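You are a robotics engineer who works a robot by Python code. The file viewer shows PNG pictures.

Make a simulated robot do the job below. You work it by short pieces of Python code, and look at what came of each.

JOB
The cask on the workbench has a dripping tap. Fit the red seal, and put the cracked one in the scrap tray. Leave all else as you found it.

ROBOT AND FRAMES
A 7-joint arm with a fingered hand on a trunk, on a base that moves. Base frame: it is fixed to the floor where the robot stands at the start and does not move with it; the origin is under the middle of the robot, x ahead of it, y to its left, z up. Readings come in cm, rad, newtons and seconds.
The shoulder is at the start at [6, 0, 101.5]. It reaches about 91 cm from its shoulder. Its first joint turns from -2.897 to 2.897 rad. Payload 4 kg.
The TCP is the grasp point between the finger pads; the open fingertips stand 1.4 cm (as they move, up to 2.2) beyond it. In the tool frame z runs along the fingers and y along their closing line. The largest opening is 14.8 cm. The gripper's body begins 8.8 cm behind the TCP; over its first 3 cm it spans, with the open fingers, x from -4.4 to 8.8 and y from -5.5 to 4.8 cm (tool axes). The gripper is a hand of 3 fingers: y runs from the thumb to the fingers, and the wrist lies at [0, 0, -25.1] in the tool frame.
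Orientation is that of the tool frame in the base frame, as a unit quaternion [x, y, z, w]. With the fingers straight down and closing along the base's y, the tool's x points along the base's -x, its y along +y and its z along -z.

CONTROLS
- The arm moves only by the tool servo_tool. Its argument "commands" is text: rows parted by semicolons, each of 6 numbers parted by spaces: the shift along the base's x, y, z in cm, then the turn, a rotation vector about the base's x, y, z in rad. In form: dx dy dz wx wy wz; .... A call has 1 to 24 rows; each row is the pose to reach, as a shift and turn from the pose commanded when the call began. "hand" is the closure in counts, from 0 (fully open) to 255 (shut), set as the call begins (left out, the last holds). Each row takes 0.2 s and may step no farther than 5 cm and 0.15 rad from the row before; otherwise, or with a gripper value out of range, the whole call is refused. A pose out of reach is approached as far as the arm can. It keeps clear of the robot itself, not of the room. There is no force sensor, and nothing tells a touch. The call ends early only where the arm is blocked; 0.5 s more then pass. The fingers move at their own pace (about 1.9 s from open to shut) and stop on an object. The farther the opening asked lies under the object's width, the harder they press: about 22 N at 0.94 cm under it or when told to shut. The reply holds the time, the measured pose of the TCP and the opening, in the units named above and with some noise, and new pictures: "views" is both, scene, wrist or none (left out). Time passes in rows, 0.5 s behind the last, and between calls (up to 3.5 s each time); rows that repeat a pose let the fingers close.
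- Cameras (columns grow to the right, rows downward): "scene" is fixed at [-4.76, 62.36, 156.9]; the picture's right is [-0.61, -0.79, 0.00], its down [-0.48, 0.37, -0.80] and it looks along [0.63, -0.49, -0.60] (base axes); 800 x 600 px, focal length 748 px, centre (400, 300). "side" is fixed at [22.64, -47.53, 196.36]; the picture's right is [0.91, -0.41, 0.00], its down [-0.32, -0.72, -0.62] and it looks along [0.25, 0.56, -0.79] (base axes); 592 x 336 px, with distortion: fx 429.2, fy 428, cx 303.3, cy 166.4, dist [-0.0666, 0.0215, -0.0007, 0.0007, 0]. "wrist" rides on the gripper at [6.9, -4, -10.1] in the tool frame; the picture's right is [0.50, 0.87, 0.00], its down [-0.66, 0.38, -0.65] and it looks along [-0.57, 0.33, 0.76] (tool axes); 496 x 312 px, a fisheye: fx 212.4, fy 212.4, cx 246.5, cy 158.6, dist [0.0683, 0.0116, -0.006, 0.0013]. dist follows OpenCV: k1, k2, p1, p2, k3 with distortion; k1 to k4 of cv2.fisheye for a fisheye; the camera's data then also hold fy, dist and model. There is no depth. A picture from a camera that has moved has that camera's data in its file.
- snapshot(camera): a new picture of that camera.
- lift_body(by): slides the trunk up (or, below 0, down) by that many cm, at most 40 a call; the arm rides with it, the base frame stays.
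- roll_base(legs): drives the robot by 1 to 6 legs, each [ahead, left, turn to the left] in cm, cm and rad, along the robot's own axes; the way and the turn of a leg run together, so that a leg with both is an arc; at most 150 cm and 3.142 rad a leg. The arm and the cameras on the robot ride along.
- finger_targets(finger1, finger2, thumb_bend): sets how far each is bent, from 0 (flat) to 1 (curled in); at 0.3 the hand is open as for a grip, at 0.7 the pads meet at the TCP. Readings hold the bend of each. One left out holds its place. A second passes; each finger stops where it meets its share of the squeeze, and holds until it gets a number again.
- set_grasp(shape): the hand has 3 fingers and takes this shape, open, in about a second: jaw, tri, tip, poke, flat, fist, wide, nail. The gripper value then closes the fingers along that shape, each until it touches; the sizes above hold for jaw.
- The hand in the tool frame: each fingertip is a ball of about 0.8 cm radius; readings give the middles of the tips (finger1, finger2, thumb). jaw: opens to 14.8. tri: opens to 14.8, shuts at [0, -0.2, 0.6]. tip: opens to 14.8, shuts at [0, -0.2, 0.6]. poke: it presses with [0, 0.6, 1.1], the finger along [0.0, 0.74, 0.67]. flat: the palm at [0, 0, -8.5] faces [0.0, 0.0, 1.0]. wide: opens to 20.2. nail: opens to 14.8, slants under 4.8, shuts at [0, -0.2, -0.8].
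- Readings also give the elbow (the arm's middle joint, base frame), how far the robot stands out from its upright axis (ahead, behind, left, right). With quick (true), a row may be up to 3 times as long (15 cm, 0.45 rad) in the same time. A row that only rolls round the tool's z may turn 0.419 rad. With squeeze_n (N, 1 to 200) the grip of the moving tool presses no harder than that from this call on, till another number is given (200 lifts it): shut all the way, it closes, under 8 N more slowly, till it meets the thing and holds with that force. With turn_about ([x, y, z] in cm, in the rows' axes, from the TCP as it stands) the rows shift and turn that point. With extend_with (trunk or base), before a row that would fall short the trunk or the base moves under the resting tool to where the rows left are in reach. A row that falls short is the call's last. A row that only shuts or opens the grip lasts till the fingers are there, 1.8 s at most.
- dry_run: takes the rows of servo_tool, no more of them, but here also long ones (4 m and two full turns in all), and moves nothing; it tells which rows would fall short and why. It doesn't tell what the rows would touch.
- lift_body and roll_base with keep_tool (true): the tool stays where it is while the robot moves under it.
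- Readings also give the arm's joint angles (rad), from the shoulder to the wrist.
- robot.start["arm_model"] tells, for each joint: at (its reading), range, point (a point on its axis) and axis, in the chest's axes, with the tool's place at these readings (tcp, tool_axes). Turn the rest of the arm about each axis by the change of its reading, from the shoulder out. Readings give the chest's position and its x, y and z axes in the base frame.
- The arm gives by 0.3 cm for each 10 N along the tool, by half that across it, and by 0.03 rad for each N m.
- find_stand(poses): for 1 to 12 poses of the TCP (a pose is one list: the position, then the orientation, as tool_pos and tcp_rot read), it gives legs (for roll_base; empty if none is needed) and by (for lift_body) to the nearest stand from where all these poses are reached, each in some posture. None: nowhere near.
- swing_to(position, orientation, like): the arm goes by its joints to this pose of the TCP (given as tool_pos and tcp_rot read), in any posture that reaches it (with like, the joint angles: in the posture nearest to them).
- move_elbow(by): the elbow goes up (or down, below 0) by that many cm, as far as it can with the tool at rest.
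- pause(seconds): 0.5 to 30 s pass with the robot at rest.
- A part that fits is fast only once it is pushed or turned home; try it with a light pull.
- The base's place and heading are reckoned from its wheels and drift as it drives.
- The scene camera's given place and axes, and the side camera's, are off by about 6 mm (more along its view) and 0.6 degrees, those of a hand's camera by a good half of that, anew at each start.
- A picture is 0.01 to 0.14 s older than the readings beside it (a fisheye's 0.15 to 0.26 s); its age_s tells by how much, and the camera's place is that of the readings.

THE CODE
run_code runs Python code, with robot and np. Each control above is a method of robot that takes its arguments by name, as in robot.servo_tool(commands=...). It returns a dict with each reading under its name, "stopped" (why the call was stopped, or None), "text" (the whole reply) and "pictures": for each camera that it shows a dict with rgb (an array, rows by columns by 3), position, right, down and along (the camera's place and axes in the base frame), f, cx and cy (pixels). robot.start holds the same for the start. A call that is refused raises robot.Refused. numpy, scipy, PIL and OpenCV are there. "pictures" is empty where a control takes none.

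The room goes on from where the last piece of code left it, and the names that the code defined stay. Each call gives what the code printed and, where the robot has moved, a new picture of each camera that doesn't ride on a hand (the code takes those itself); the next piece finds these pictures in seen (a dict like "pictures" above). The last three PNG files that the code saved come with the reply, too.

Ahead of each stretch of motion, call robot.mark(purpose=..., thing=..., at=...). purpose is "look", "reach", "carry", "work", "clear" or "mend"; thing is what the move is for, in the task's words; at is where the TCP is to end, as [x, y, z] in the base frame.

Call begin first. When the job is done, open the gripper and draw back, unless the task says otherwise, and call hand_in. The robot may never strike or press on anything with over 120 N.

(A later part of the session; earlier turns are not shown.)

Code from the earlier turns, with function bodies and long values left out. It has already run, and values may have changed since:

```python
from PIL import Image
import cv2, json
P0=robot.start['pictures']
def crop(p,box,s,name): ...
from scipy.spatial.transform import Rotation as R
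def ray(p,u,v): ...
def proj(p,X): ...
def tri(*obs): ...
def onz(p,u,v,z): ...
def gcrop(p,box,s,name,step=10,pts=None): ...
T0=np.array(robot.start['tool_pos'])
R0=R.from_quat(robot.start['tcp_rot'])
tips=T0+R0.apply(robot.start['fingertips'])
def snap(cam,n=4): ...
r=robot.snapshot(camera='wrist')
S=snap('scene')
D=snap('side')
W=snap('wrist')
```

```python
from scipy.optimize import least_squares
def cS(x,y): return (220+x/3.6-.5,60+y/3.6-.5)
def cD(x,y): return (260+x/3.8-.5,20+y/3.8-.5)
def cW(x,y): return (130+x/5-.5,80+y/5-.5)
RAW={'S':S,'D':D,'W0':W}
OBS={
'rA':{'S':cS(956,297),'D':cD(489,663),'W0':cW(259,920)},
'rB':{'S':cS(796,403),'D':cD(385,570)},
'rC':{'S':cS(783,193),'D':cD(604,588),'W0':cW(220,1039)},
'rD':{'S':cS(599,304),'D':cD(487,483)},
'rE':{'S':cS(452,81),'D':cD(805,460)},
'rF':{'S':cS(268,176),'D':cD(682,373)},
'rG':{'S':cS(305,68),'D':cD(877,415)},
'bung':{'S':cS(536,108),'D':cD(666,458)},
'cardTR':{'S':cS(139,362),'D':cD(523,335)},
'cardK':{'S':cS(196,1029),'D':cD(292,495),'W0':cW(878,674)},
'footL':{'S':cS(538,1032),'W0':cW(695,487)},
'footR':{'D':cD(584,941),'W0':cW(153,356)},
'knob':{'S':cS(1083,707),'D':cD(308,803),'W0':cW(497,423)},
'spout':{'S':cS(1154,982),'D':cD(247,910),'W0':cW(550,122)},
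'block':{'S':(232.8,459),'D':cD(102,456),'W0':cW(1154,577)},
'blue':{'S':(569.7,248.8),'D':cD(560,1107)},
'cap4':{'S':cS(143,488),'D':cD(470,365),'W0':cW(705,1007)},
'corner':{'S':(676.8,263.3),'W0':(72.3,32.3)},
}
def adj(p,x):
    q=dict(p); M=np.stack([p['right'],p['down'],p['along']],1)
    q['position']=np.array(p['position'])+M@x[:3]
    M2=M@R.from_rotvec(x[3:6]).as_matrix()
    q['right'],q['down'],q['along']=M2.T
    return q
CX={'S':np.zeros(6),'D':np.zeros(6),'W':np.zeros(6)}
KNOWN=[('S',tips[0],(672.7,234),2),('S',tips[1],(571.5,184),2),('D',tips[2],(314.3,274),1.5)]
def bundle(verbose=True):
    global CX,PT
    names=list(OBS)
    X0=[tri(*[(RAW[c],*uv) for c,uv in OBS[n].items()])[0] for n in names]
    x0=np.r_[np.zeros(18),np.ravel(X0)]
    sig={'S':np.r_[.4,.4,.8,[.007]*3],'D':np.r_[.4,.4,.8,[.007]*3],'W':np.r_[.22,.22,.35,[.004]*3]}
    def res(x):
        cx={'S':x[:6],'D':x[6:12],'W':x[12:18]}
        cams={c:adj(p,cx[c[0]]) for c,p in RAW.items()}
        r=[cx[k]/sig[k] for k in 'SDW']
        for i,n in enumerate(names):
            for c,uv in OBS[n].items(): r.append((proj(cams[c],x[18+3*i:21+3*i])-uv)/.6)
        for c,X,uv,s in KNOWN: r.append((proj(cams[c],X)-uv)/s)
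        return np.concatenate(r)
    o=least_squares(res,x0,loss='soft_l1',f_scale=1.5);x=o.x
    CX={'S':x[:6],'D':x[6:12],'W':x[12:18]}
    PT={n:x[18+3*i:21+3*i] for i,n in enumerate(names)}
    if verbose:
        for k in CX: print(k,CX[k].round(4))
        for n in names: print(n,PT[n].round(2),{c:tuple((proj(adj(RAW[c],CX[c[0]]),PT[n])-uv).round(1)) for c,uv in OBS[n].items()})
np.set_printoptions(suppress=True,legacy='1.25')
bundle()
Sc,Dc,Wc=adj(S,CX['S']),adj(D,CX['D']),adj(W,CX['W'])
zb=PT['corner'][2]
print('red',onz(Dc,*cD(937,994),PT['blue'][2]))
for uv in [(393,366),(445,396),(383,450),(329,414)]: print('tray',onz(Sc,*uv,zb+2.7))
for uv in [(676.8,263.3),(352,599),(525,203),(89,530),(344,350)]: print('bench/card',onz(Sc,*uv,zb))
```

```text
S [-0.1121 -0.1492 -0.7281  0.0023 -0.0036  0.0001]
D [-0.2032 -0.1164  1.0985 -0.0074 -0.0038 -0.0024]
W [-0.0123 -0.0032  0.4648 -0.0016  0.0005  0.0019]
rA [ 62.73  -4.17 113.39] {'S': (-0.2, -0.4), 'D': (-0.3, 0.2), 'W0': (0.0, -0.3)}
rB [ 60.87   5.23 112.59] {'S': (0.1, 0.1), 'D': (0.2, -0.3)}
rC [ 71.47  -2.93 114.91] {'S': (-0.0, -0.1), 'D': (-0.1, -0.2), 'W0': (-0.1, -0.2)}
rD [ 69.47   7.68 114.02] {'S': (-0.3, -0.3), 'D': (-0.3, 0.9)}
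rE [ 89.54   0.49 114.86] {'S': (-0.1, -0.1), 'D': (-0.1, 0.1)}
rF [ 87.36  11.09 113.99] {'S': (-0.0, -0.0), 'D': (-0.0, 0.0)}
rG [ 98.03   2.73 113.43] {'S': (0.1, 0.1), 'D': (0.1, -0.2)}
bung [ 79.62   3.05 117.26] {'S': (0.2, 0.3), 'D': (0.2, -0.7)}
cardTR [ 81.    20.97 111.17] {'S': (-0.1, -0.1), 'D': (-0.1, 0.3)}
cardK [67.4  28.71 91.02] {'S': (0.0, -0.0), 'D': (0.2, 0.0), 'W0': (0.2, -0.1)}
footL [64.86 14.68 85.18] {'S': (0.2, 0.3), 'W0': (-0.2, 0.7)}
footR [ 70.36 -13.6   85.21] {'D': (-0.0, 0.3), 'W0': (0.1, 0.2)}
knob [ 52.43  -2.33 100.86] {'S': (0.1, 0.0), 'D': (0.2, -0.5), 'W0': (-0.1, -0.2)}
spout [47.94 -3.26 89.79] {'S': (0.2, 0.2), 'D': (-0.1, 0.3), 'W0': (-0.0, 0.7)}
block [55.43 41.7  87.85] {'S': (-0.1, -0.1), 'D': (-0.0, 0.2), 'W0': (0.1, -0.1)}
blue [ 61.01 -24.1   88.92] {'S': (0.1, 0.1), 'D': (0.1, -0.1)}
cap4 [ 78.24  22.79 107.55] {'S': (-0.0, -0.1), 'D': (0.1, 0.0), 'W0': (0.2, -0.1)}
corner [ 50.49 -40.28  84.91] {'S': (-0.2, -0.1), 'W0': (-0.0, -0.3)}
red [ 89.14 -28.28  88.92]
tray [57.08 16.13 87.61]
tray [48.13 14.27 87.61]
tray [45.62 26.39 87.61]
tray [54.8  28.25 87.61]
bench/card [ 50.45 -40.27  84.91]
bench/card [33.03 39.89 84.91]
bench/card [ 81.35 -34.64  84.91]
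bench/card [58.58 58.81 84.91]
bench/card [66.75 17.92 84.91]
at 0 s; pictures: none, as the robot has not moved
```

```python
def circ(c,r,n=40,ax=None):
    t=np.linspace(0,2*np.pi,n,endpoint=False)
    if ax is None: e1,e2=np.array([1,0,0.]),np.array([0,1,0.])
    else:
        ax=np.array(ax,float);ax/=np.linalg.norm(ax)
        e1=np.cross(ax,[0,0,1.]) if abs(ax[2])<.9 else np.cross(ax,[0,1.,0]);e1/=np.linalg.norm(e1);e2=np.cross(ax,e1)
    return np.array(c)+r*(np.outer(np.cos(t),e1)+np.outer(np.sin(t),e2))
def fitcirc(views,c0,r0,ax=None,fix=None):
    # views: list of (cam,[(u,v),...]) ; fix: dict index->value among x,y,z,r
    fix=fix or {}
    x0=np.r_[c0,r0].astype(float)
    for k,v in fix.items(): x0[k]=v
    free=[i for i in range(4) if i not in fix]
    def res(y):
        x=x0.copy();x[free]=y;r=[]
        C=circ(x[:3],x[3],720,ax)
        for p,pts in views:
            uv=proj(p,C).astype(np.float32).reshape(-1,1,2)
            U=proj(p,C)
            for q in pts:
                d=np.linalg.norm(U-q,axis=1);i=d.argmin();t=U[(i+1)%720]-U[i-1];t/=np.linalg.norm(t)
                e=np.array(q)-U[i];r.append(t[0]*e[1]-t[1]*e[0])
        return np.array(r)
    o=least_squares(res,x0[free],diff_step=None,x_scale=1);x=x0.copy();x[free]=o.x
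    return x.round(2),o.fun.round(1)
a=np.deg2rad(11);AX=np.array([np.cos(a),np.sin(a),0])
rim=fitcirc([(Sc,[cS(985,325),cS(1080,400),cS(1094,490),cS(1060,650),cS(830,925),cS(720,860),cS(705,740),cS(770,520),cS(860,400)]),
 (Dc,[cD(290,630),cD(330,580),cD(420,620),cD(500,720),cD(533,840),cD(490,900),cD(400,850)]),
 (Wc,[cW(350,348),cW(72,560),cW(200,845),cW(480,935),cW(758,690),cW(660,480)])],[60.5,-.7,103],11,AX)
print(rim, (rim[0][:3]-PT['knob'])@AX)
k=PT['knob']
pts=np.vstack([circ([k[0],k[1],z],r) for z,r in [(100.86,1.8),(97.2,2.15),(93.9,2.15),(91.4,1.8)]])
gcrop(Sc,(490,240,560,340),11,'a.png',10,proj(Sc,pts))
gcrop(Wc,(200,95,260,185),12,'b.png',10,proj(Wc,pts))
b=PT['blue']
pts=np.vstack([circ([b[0],b[1],z],r) for z,r in [(b[2],1.8),(b[2],.85),(b[2]-1,1.8),(85,1.4)]])
gcrop(Sc,(545,230,595,280),16,'c.png',10,proj(Sc,pts))
```

```text
(array([ 60.48,  -0.79, 100.81,  12.61]), array([ 1.1,  0.9, -0.7, -1.1, -1.5,  0.6, -0.1, -0.8,  0.7, -0.2,  1.3,
       -1.1, -1.7,  0.6,  0.5, -0.9,  0.6,  0.8, -0.8, -1.2, -0. ,  1.7])) 8.19499845438044
at 0 s; pictures: a.png, b.png, c.png
```

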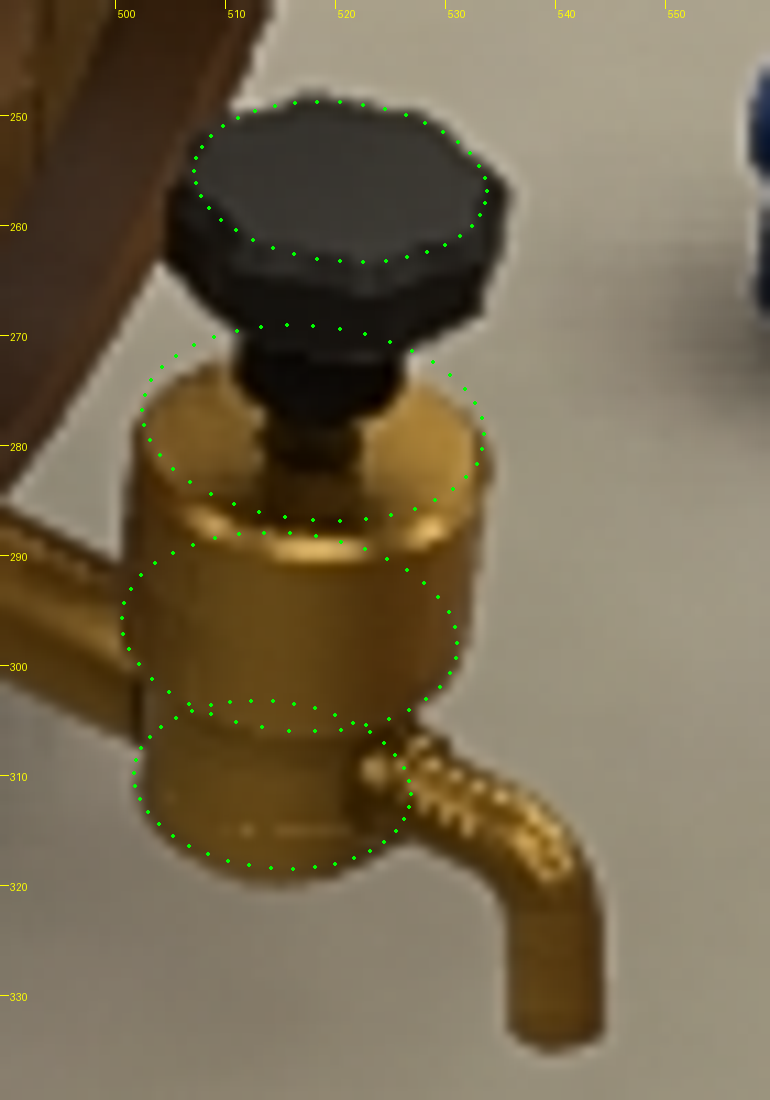

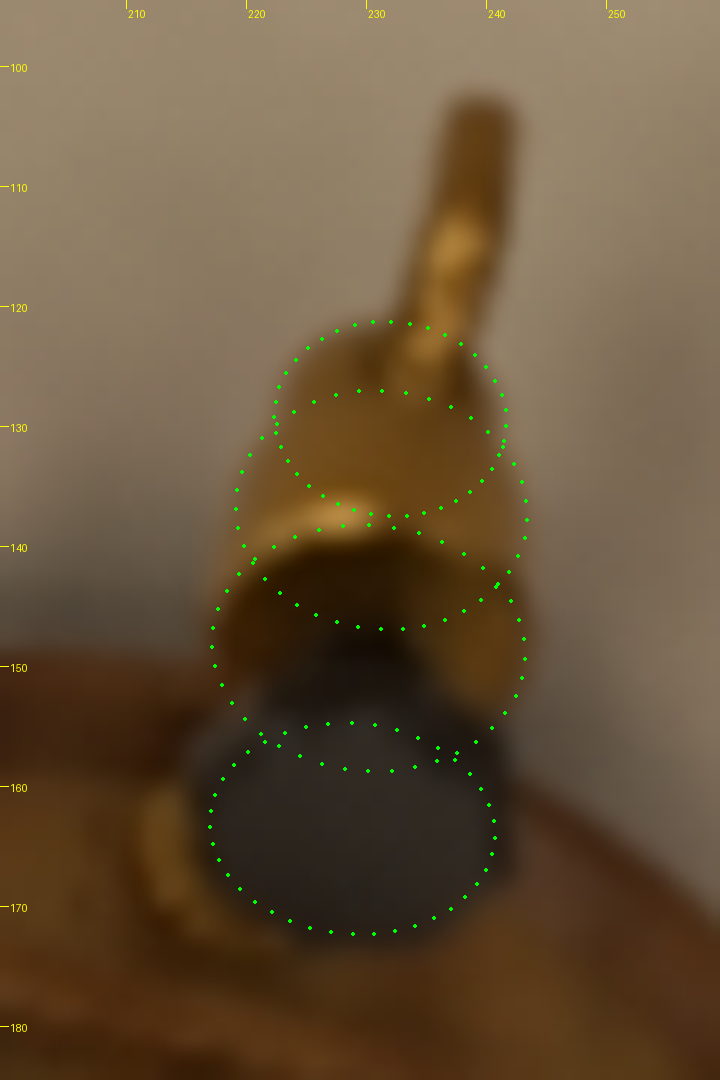

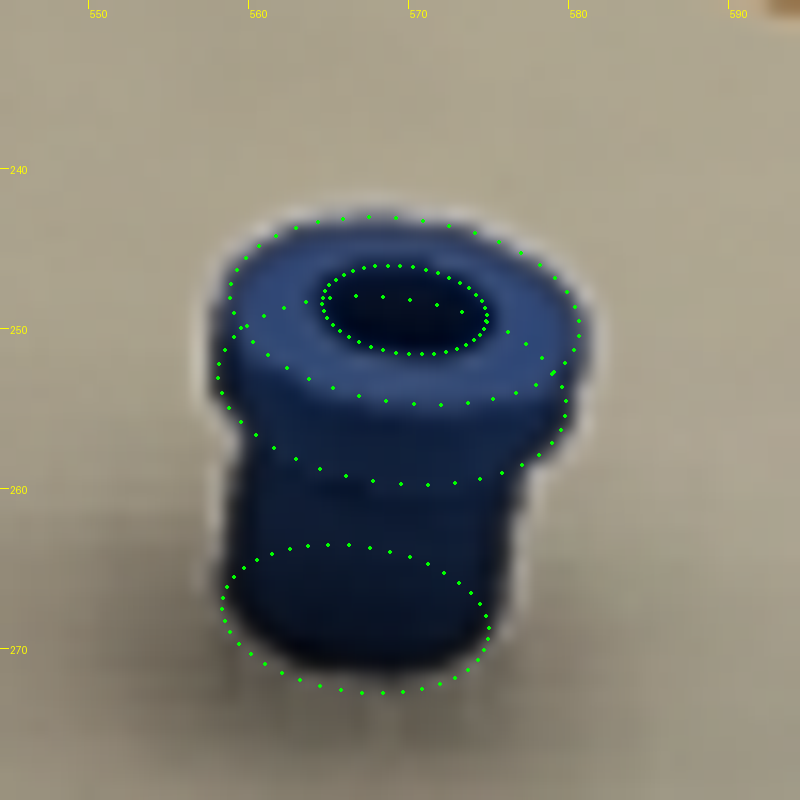

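```python
def ori(yaw): return R.from_euler('z',yaw,degrees=True)*R.from_quat([0,1,0,0])
q=list(ori(0).as_quat())
poses={'tap':[52.4,-2.35,96]+q,'tapup':[52.4,-2.35,108]+q,'block':[55.4,41.7,92]+q,'tray':[51.4,21.3,90]+q,'red':[89.1,-28.3,89]+q,'redup':[89.1,-28.3,98]+q,'park':[52,-22,88]+q}
for names in (list(poses),['tap','tapup','block','tray','park'],['red','redup'],['red','redup','tap','tapup']):
    r=robot.find_stand(poses=[poses[n] for n in names]); print(names,r['text'])
print(robot.dry_run(commands='16.5 48.7 -22.8 0 0 0')['text'])
print(robot.dry_run(commands='50.1 -21.3 -25.8 0 0 0')['text'])
gcrop(D,(0,40,300,336),4,'a.png',20)
gcrop(S,(0,0,800,600),1.6,'b.png',50)
```

```text
['tap', 'tapup', 'block', 'tray', 'red', 'redup', 'park'] legs: None
by: None
['tap', 'tapup', 'block', 'tray', 'park'] legs: [[15.0, 7.5, 0.0]]
by: 0.0
['red', 'redup'] legs: [[22.5, -22.5, 0.0]]
by: 10.0
['red', 'redup', 'tap', 'tapup'] legs: [[22.5, -22.5, 0.0]]
by: 10.0
every row is in reach
fingertips at the last pose, as now bent (base frame): [[48.4, 45.8, 91.5], [62.6, 45.8, 91.5], [55.5, 33.5, 91.5]]
would fall short: row 1 (row 1: the arm is stretched; short by 28.9 cm and 0.0 rad; no clear posture reaches the last pose from here; it does with the base 30.0 cm ahead and 0.0 to the left; with extend_with the robot looks for a place from which the rows are in reach)
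fingertips at the last pose, as now bent (base frame): [[82.0, -24.2, 88.5], [96.2, -24.2, 88.5], [89.1, -36.5, 88.5]]
at 0 s; pictures: scene, side, a.png, b.png
```

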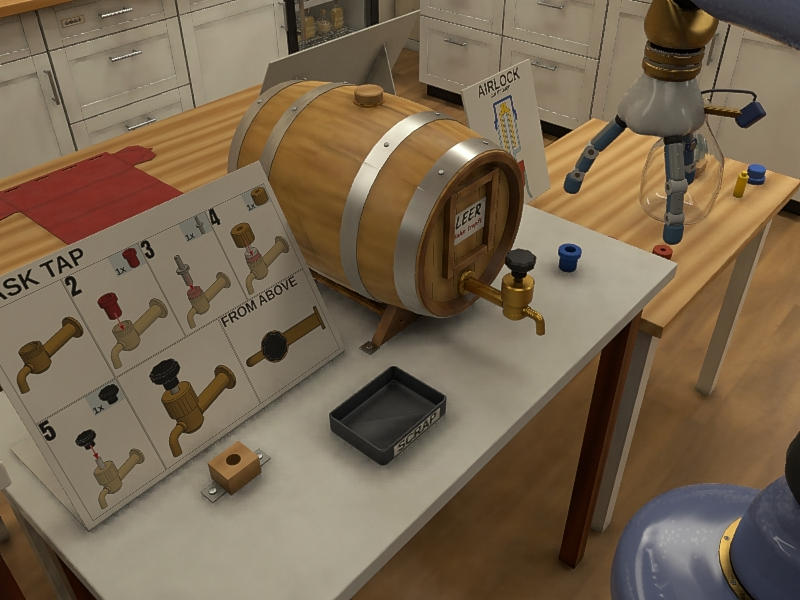

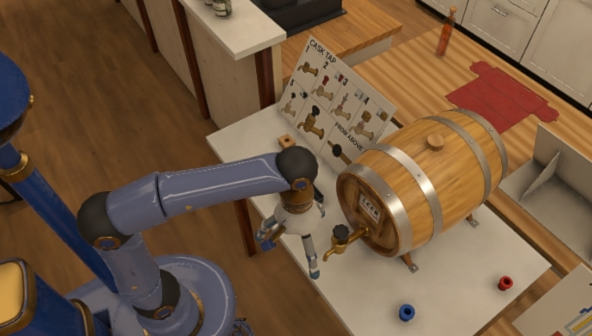

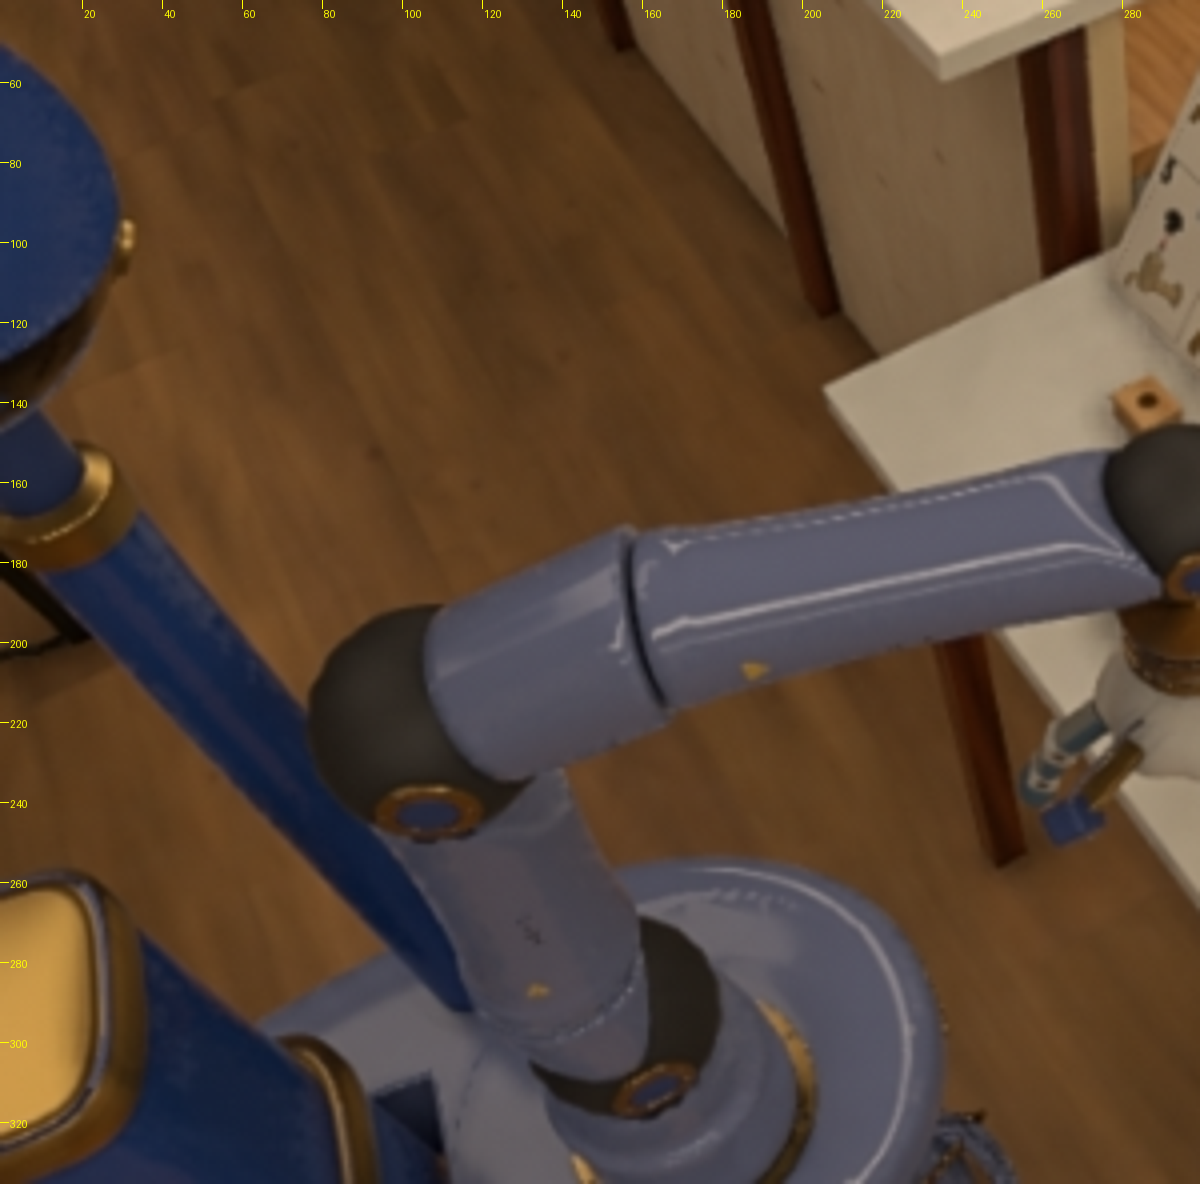

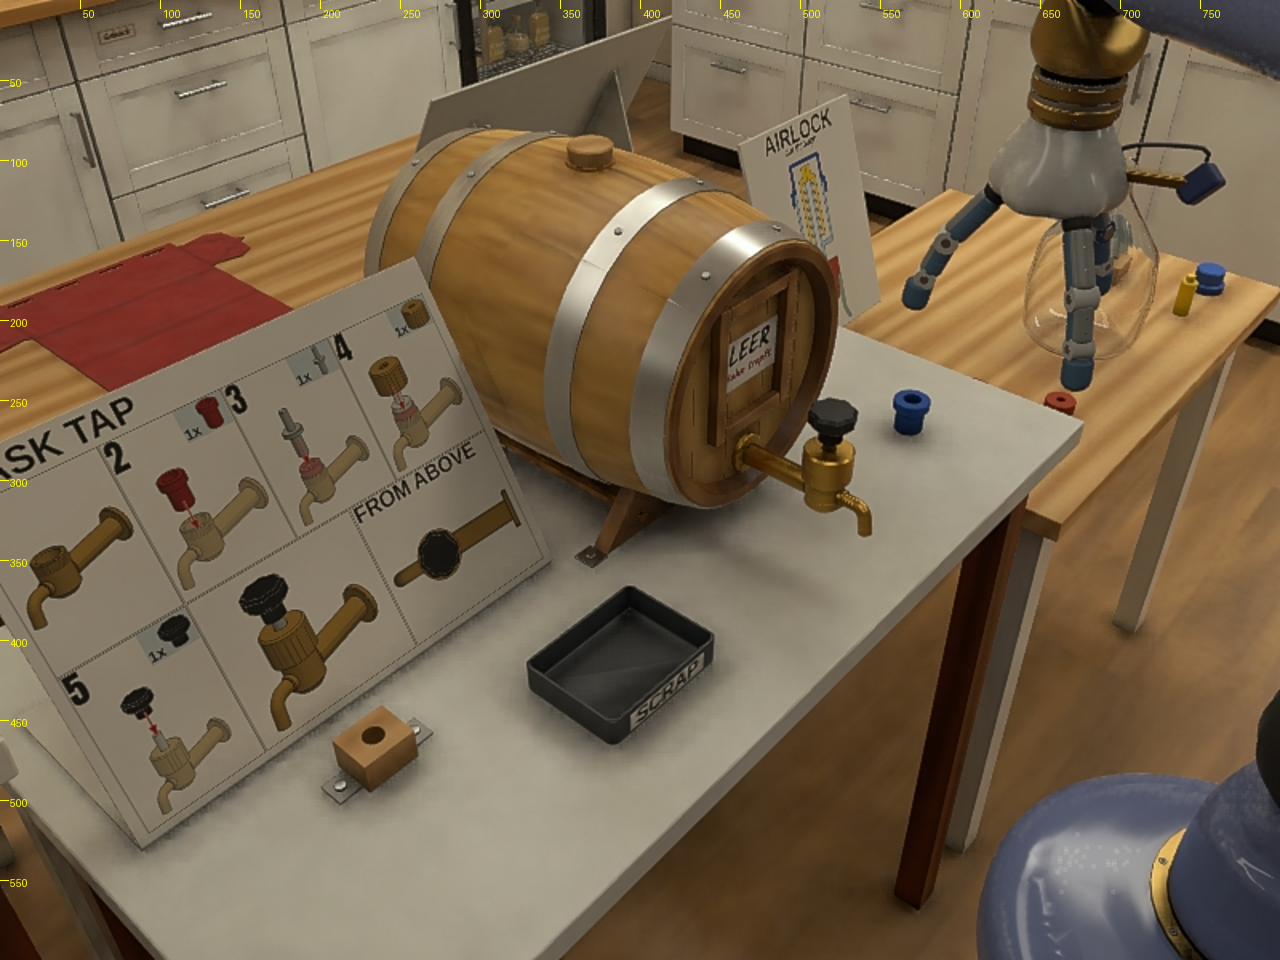

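```python
robot.mark(purpose='reach',thing='tap knob',at=[52.4,-2.35,101.2])
r=robot.roll_base(legs=[[10,4,0]])
print(r['text'])
for k,v in r['pictures'].items(): print(k,{a:b for a,b in v.items() if a!='rgb'})
W1=snap('wrist'); print({a:b for a,b in W1.items() if a!='rgb'})
W1c=adj(W1,CX['W'])
gcrop(W1,(0,0,496,312),2.6,'a.png',20,proj(W1c,np.array(list(PT.values()))))
```

```text
time_s: 1.3
tool_pos: [48.71, -2.97, 114.95]
tcp_rot: [0.0, 1.0, 0.0, 0.0]
gripper_width: 14.77
shape: jaw
bend: [0.3, 0.3, 0.3]
fingertips: [[7.09, 4.14, 0.61], [-7.06, 4.04, 0.59], [0.01, -8.18, 0.52]]
joint angles: [-0.141, -0.068, -0.328, 1.604, -0.023, 1.602, -1.756]
elbow: [16.87, 2.94, 135.53]
trunk travel left (down, up): [-45.0, 14.0]
robot x, y, heading: [9.85, 4.13, -0.003]
stands out: [47.2, 33.6, 33.0, 30.2]
chest position: [9.71, 4.0, 101.49]
chest axes: [[1.0, 0.0005, 0.0006], [-0.0005, 1.0, 0.0002], [-0.0006, -0.0002, 1.0]]
scene {'position': array([ -4.76,  62.36, 156.9 ]), 'right': array([-0.6138, -0.7894,  0.    ]), 'down': array([-0.4756,  0.3698, -0.7981]), 'along': array([ 0.6301, -0.4899, -0.6025]), 'f': 748.5, 'cx': 400.0, 'cy': 300.0, 'age_s': 0.079}
{'position': array([ 41.87,  -6.98, 124.95]), 'right': array([-0.5005,  0.8657,  0.0003]), 'down': array([0.6557, 0.3788, 0.6532]), 'along': array([ 0.5653,  0.3272, -0.7572]), 'f': 212.4, 'cx': 246.5, 'cy': 158.6, 'fy': 212.4, 'dist': array([ 0.0683,  0.0116, -0.006 ,  0.0013]), 'model': 'fisheye', 'age_s': 0.186}
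at 1 s; pictures: scene, side, a.png
```

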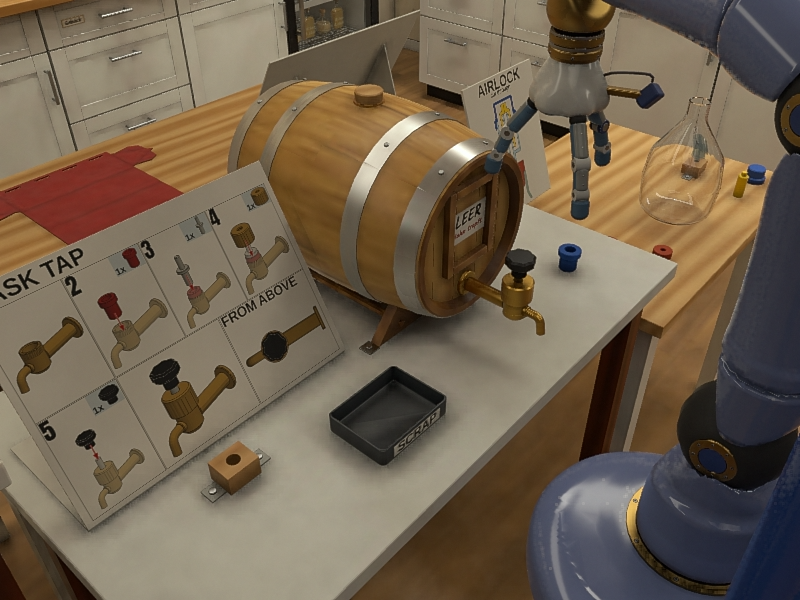

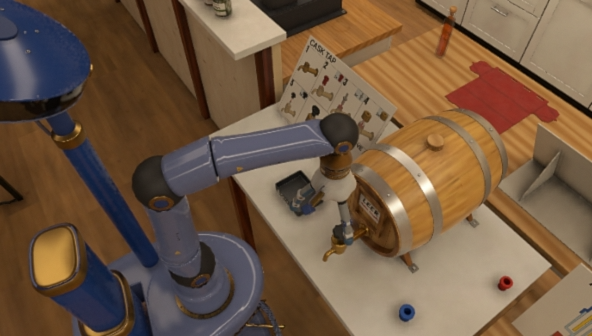

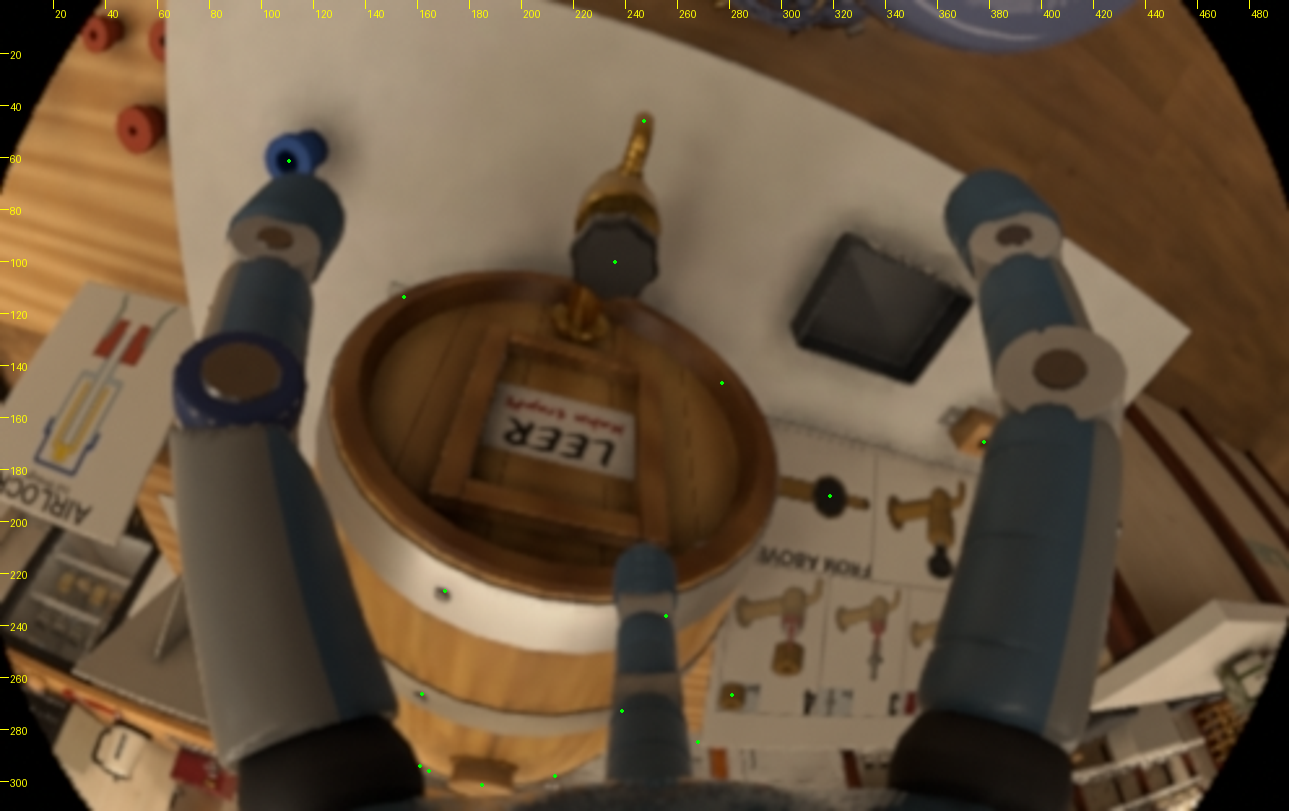

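```python
from scipy.interpolate import PchipInterpolator
CMD=np.array(r['tool_pos'],float); YAW=0.0; LAST=r; LOG=[]
def cnt(w): return int(round(255*(1-w/14.8)))
def show(r):
    print({k:r[k] for k in ('stopped','time_s','tool_pos','tcp_rot','gripper_width','fingertips','joint angles')})
def send(rows,hand=None,**kw):
    # rows: absolute [x,y,z,yaw(deg)]
    global CMD,YAW,LAST
    rows=np.array(rows,float)
    s='; '.join('%.3f %.3f %.3f 0 0 %.4f'%(*(p[:3]-CMD),np.deg2rad(p[3]-YAW)) for p in rows)
    if hand is not None: kw['hand']=int(hand)
    r=robot.servo_tool(commands=s,**kw)
    if r['stopped']: print('STOPPED',r['text'])
    CMD=rows[-1,:3].copy();YAW=float(rows[-1,3]);LAST=r;LOG.append((CMD.copy(),YAW,{k:v for k,v in r.items() if k!='pictures'}))
    return r
def path(wps,v=3.5,w=7.5,vend=None,rad=2.0,start=None):
    # polyline with rounded corners, eased; v cm per row, w deg per row
    P=[np.r_[CMD,YAW] if start is None else np.array(start,float)]
    for p in wps: P.append(np.r_[p[:3],p[3] if len(p)>3 else P[-1][3]].astype(float))
    pts=[P[0]]
    for i in range(1,len(P)-1):
        a,b,c=P[i-1],P[i],P[i+1]
        la,lc=np.linalg.norm((b-a)[:3]),np.linalg.norm((c-b)[:3])
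        fa=min(.5,rad/max(la,1e-6));fc=min(.5,rad/max(lc,1e-6))
        p0=b+(a-b)*fa;p2=b+(c-b)*fc
        for t in np.linspace(0,1,9): pts.append((1-t)**2*p0+2*t*(1-t)*b+t*t*p2)
    pts.append(P[-1]);pts=np.array(pts)
    d=np.diff(pts,axis=0);L=np.r_[0,np.cumsum(np.maximum(np.linalg.norm(d[:,:3],axis=1)/v,np.abs(d[:,3])/w)+1e-9)]
    n=max(1,int(np.ceil(L[-1]+ (1 if L[-1]>1.5 else 0))))
    st=np.ones(n)
    if n>=3: st[0]=st[-1]=.5
    s=np.cumsum(st)/st.sum()*L[-1]
    return np.stack([np.interp(s,L,pts[:,k]) for k in range(4)],1)
def go(wps,hand=None,v=3.5,w=7.5,rad=2.0,**kw):
    rows=path(wps,v,w,rad=rad)
    assert len(rows)<=24,len(rows)
    r=send(rows,hand,**kw);show(r);return r
def tipsW(r): return np.array(r['tool_pos'])+R.from_quat(r['tcp_rot']).apply(r['fingertips'])
def cen(P):
    P=np.array(P);A=2*(P[1:,:2]-P[0,:2]);b=(P[1:,:2]**2).sum(1)-(P[0,:2]**2).sum();c=np.linalg.solve(A,b)
    return c.round(2),round(float(np.linalg.norm(P[0,:2]-c)),2)
r=go([[51.6,-2.5,110],[52.4,-2.35,105]],hand=cnt(7),v=2.5)
W2=snap('wrist');W2c=adj(W2,CX['W'])
k=PT['knob']
pts=np.vstack([circ([k[0],k[1],z],rr) for z,rr in [(100.86,1.8),(96.95,2.25)]])
gcrop(W2,(0,0,496,312),2.6,'a.png',20,proj(W2c,np.array(list(PT.values()))))
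gcrop(W2,(190,60,310,180),8,'b.png',10,proj(W2c,pts))
```

```text
{'stopped': None, 'time_s': 3.0, 'tool_pos': [52.25, -2.48, 104.97], 'tcp_rot': [0.0, 1.0, 0.0, 0.0], 'gripper_width': 7.21, 'fingertips': [[3.79, 2.2, 0.61], [-3.7, 2.21, 0.59], [-0.02, -4.47, 0.65]], 'joint angles': [-0.136, 0.042, -0.321, 1.796, 0.014, 1.306, -1.759]}
at 3 s; pictures: scene, side, a.png, b.png
```

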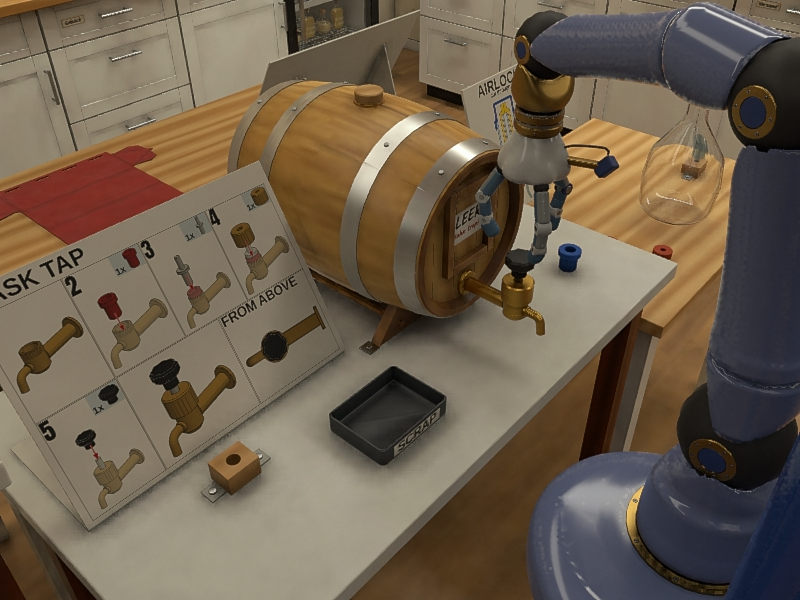

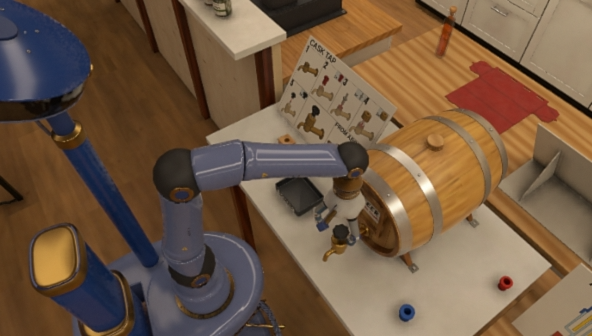

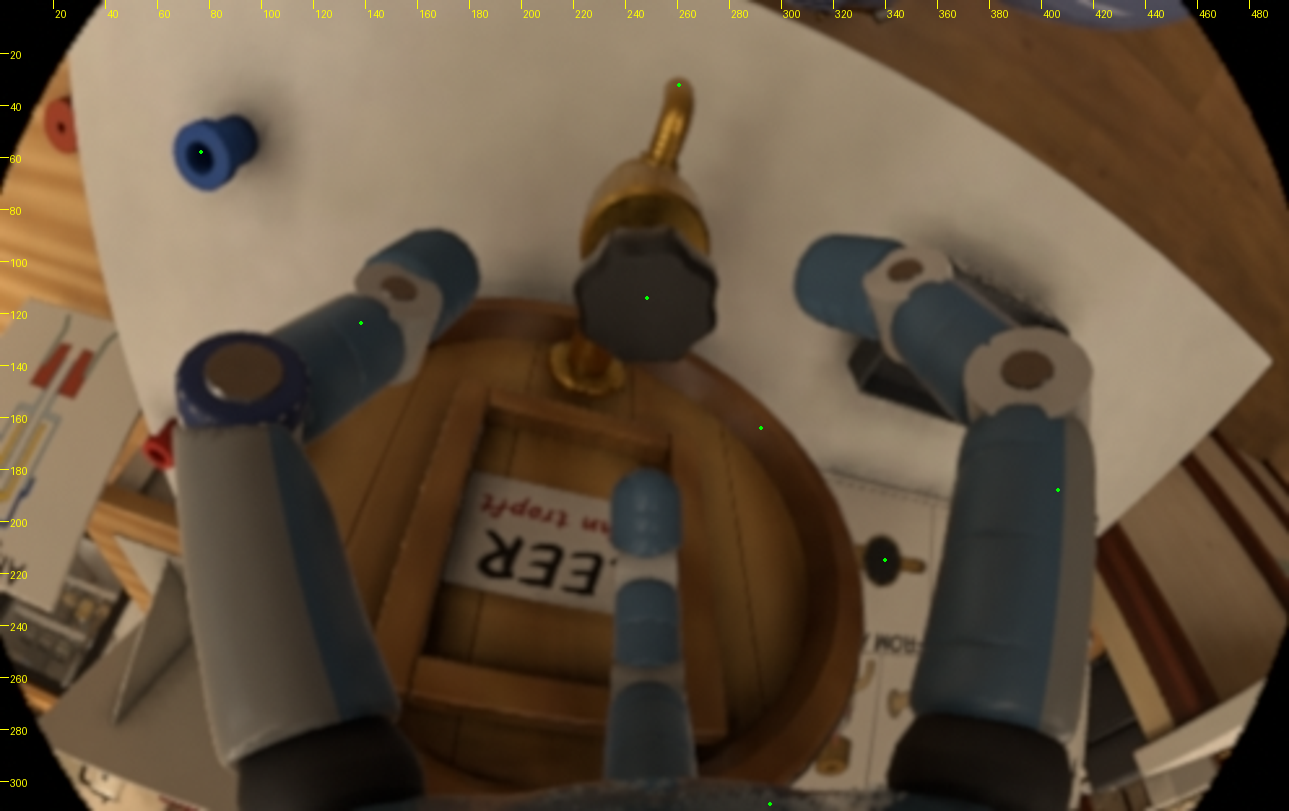

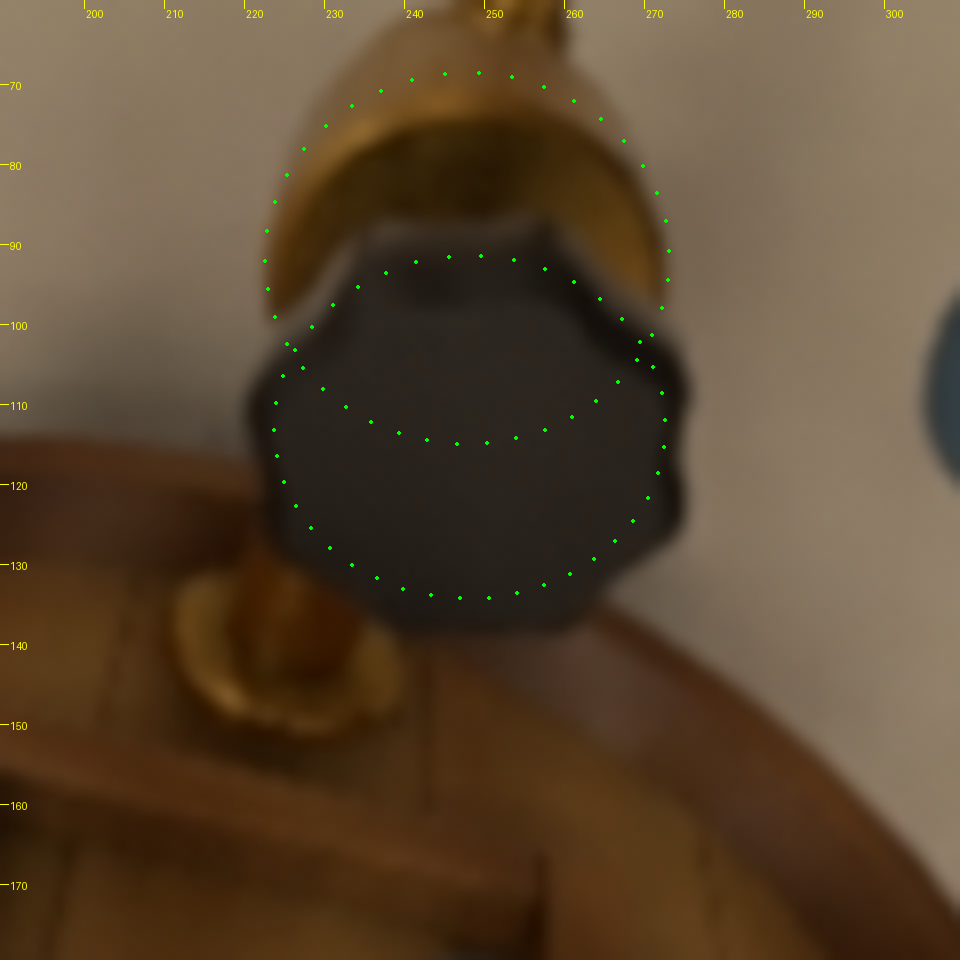

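```python
S2=snap('scene');S2c=adj(S2,CX['S'])
print(W2['position'],W2['position']-np.array([-6.83,-3.91,10.14]))
print(W1['position']-np.array([48.71,-2.97,114.95]),W['position']-T0)
gcrop(S2,(440,110,620,330),5.5,'a.png',10,proj(S2c,tipsW(r)))
# head of the cask: label corners and frame
def c2(x,y): return (x/2.6-.5,y/2.6-.5)
for n,a_,b_ in [('label BR',cS(948,600),c2(474,472)),('label TR',cS(957,492),c2(442,582)),('frame TR',cS(1000,390),c2(365,700)),('frame BR',cS(975,680),c2(470,380))]:
    X,e=tri((Sc,*a_),(W2c,*b_));print(n,X,e,(X-PT['knob'])@AX)
```

```text
[ 45.62  -6.38 115.02] [ 52.45  -2.47 104.88]
[-6.84 -4.01 10.  ] [-6.83 -3.91 10.14]
label BR [ 62.13  -4.27 100.41] [0.18, 0.18] 9.150668003158716
label TR [ 62.05  -4.3  105.41] [0.18, 0.18] 9.066413558621601
frame TR [ 61.29  -5.54 109.91] [0.29, 0.29] 8.083773744934463
frame BR [61.61 -5.68 96.17] [0.13, 0.13] 8.371181184285001
at 3 s; pictures: a.png
```

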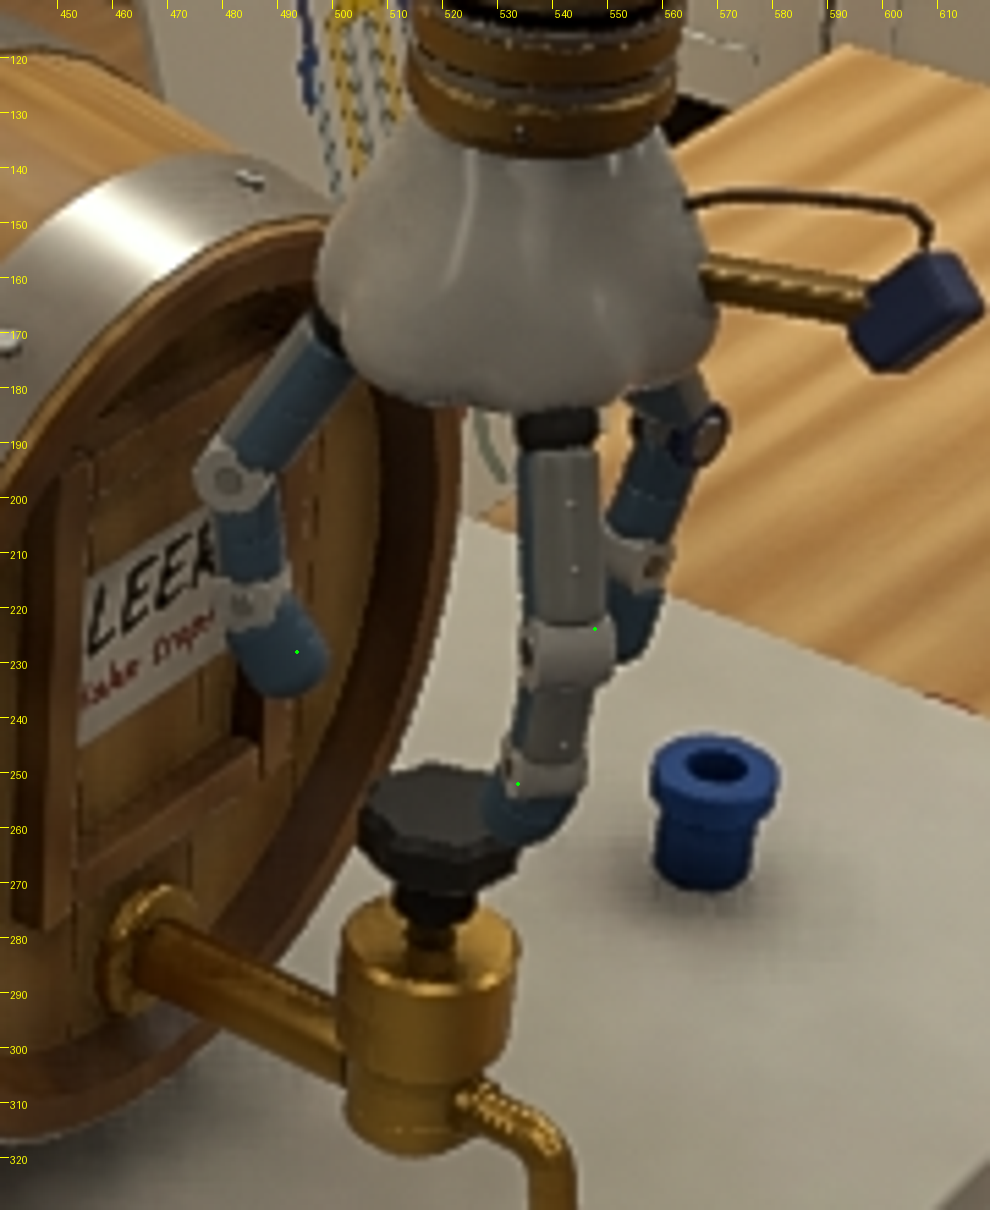

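```python
def onplane(p,u,v,P,n):
    o,d=ray(p,u,v);return o+d*((np.array(P)-o)@n)/(d@n)
T=np.array([52.35,-2.42,104.95]);e=np.array([np.cos(np.pi/6),np.sin(np.pi/6),0]);n=np.array([-e[1],e[0],0])
for nm,uv,off in [('knuckle cap',(481,196.5),.9),('distal cap',(483.5,219.7),.8),('tip',(491.5,229),0),('base',(501,171),0),('knuckle outer',(475,196),0)]:
    X=onplane(S2c,*uv,T+n*off,n);print(nm,((X-T)@e).round(2),(X-T)[2].round(2))
```

```text
knuckle cap 6.02 4.31
distal cap 5.47 0.85
tip 4.48 -0.83
base 3.86 8.0
knuckle outer 7.09 3.7
at 3 s; pictures: none, as the robot has not moved
```

```python
r=go([[52.43,-2.3,100.6]],v=2.2)
r=send([np.r_[CMD,YAW]],hand=255);show(r)
print(cen(r['fingertips']),cen(tipsW(r)))
W3=snap('wrist');S3=snap('scene')
gcrop(W3,(150,80,350,240),6,'a.png',10)
gcrop(S3,(460,190,580,330),8,'b.png',10)
```

```text
{'stopped': None, 'time_s': 4.3, 'tool_pos': [52.42, -2.26, 100.59], 'tcp_rot': [0.0, 1.0, 0.0, -0.001], 'gripper_width': 6.92, 'fingertips': [[3.77, 2.09, 0.63], [-3.7, 2.21, 0.59], [-0.03, -4.28, 0.54]], 'joint angles': [-0.131, 0.072, -0.318, 1.902, 0.024, 1.173, -1.765]}
{'stopped': None, 'time_s': 6.2, 'tool_pos': [52.46, -2.31, 100.54], 'tcp_rot': [0.0, 1.0, 0.0, 0.0], 'gripper_width': 3.71, 'fingertips': [[2.23, 1.3, 0.64], [-2.49, 1.51, 0.63], [-0.07, -2.65, 0.54]], 'joint angles': [-0.131, 0.072, -0.318, 1.902, 0.024, 1.171, -1.766]}
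(array([-0.19,  0.06]), 2.72) (array([52.65, -2.25]), 2.72)
at 6 s; pictures: scene, side, a.png, b.png
```

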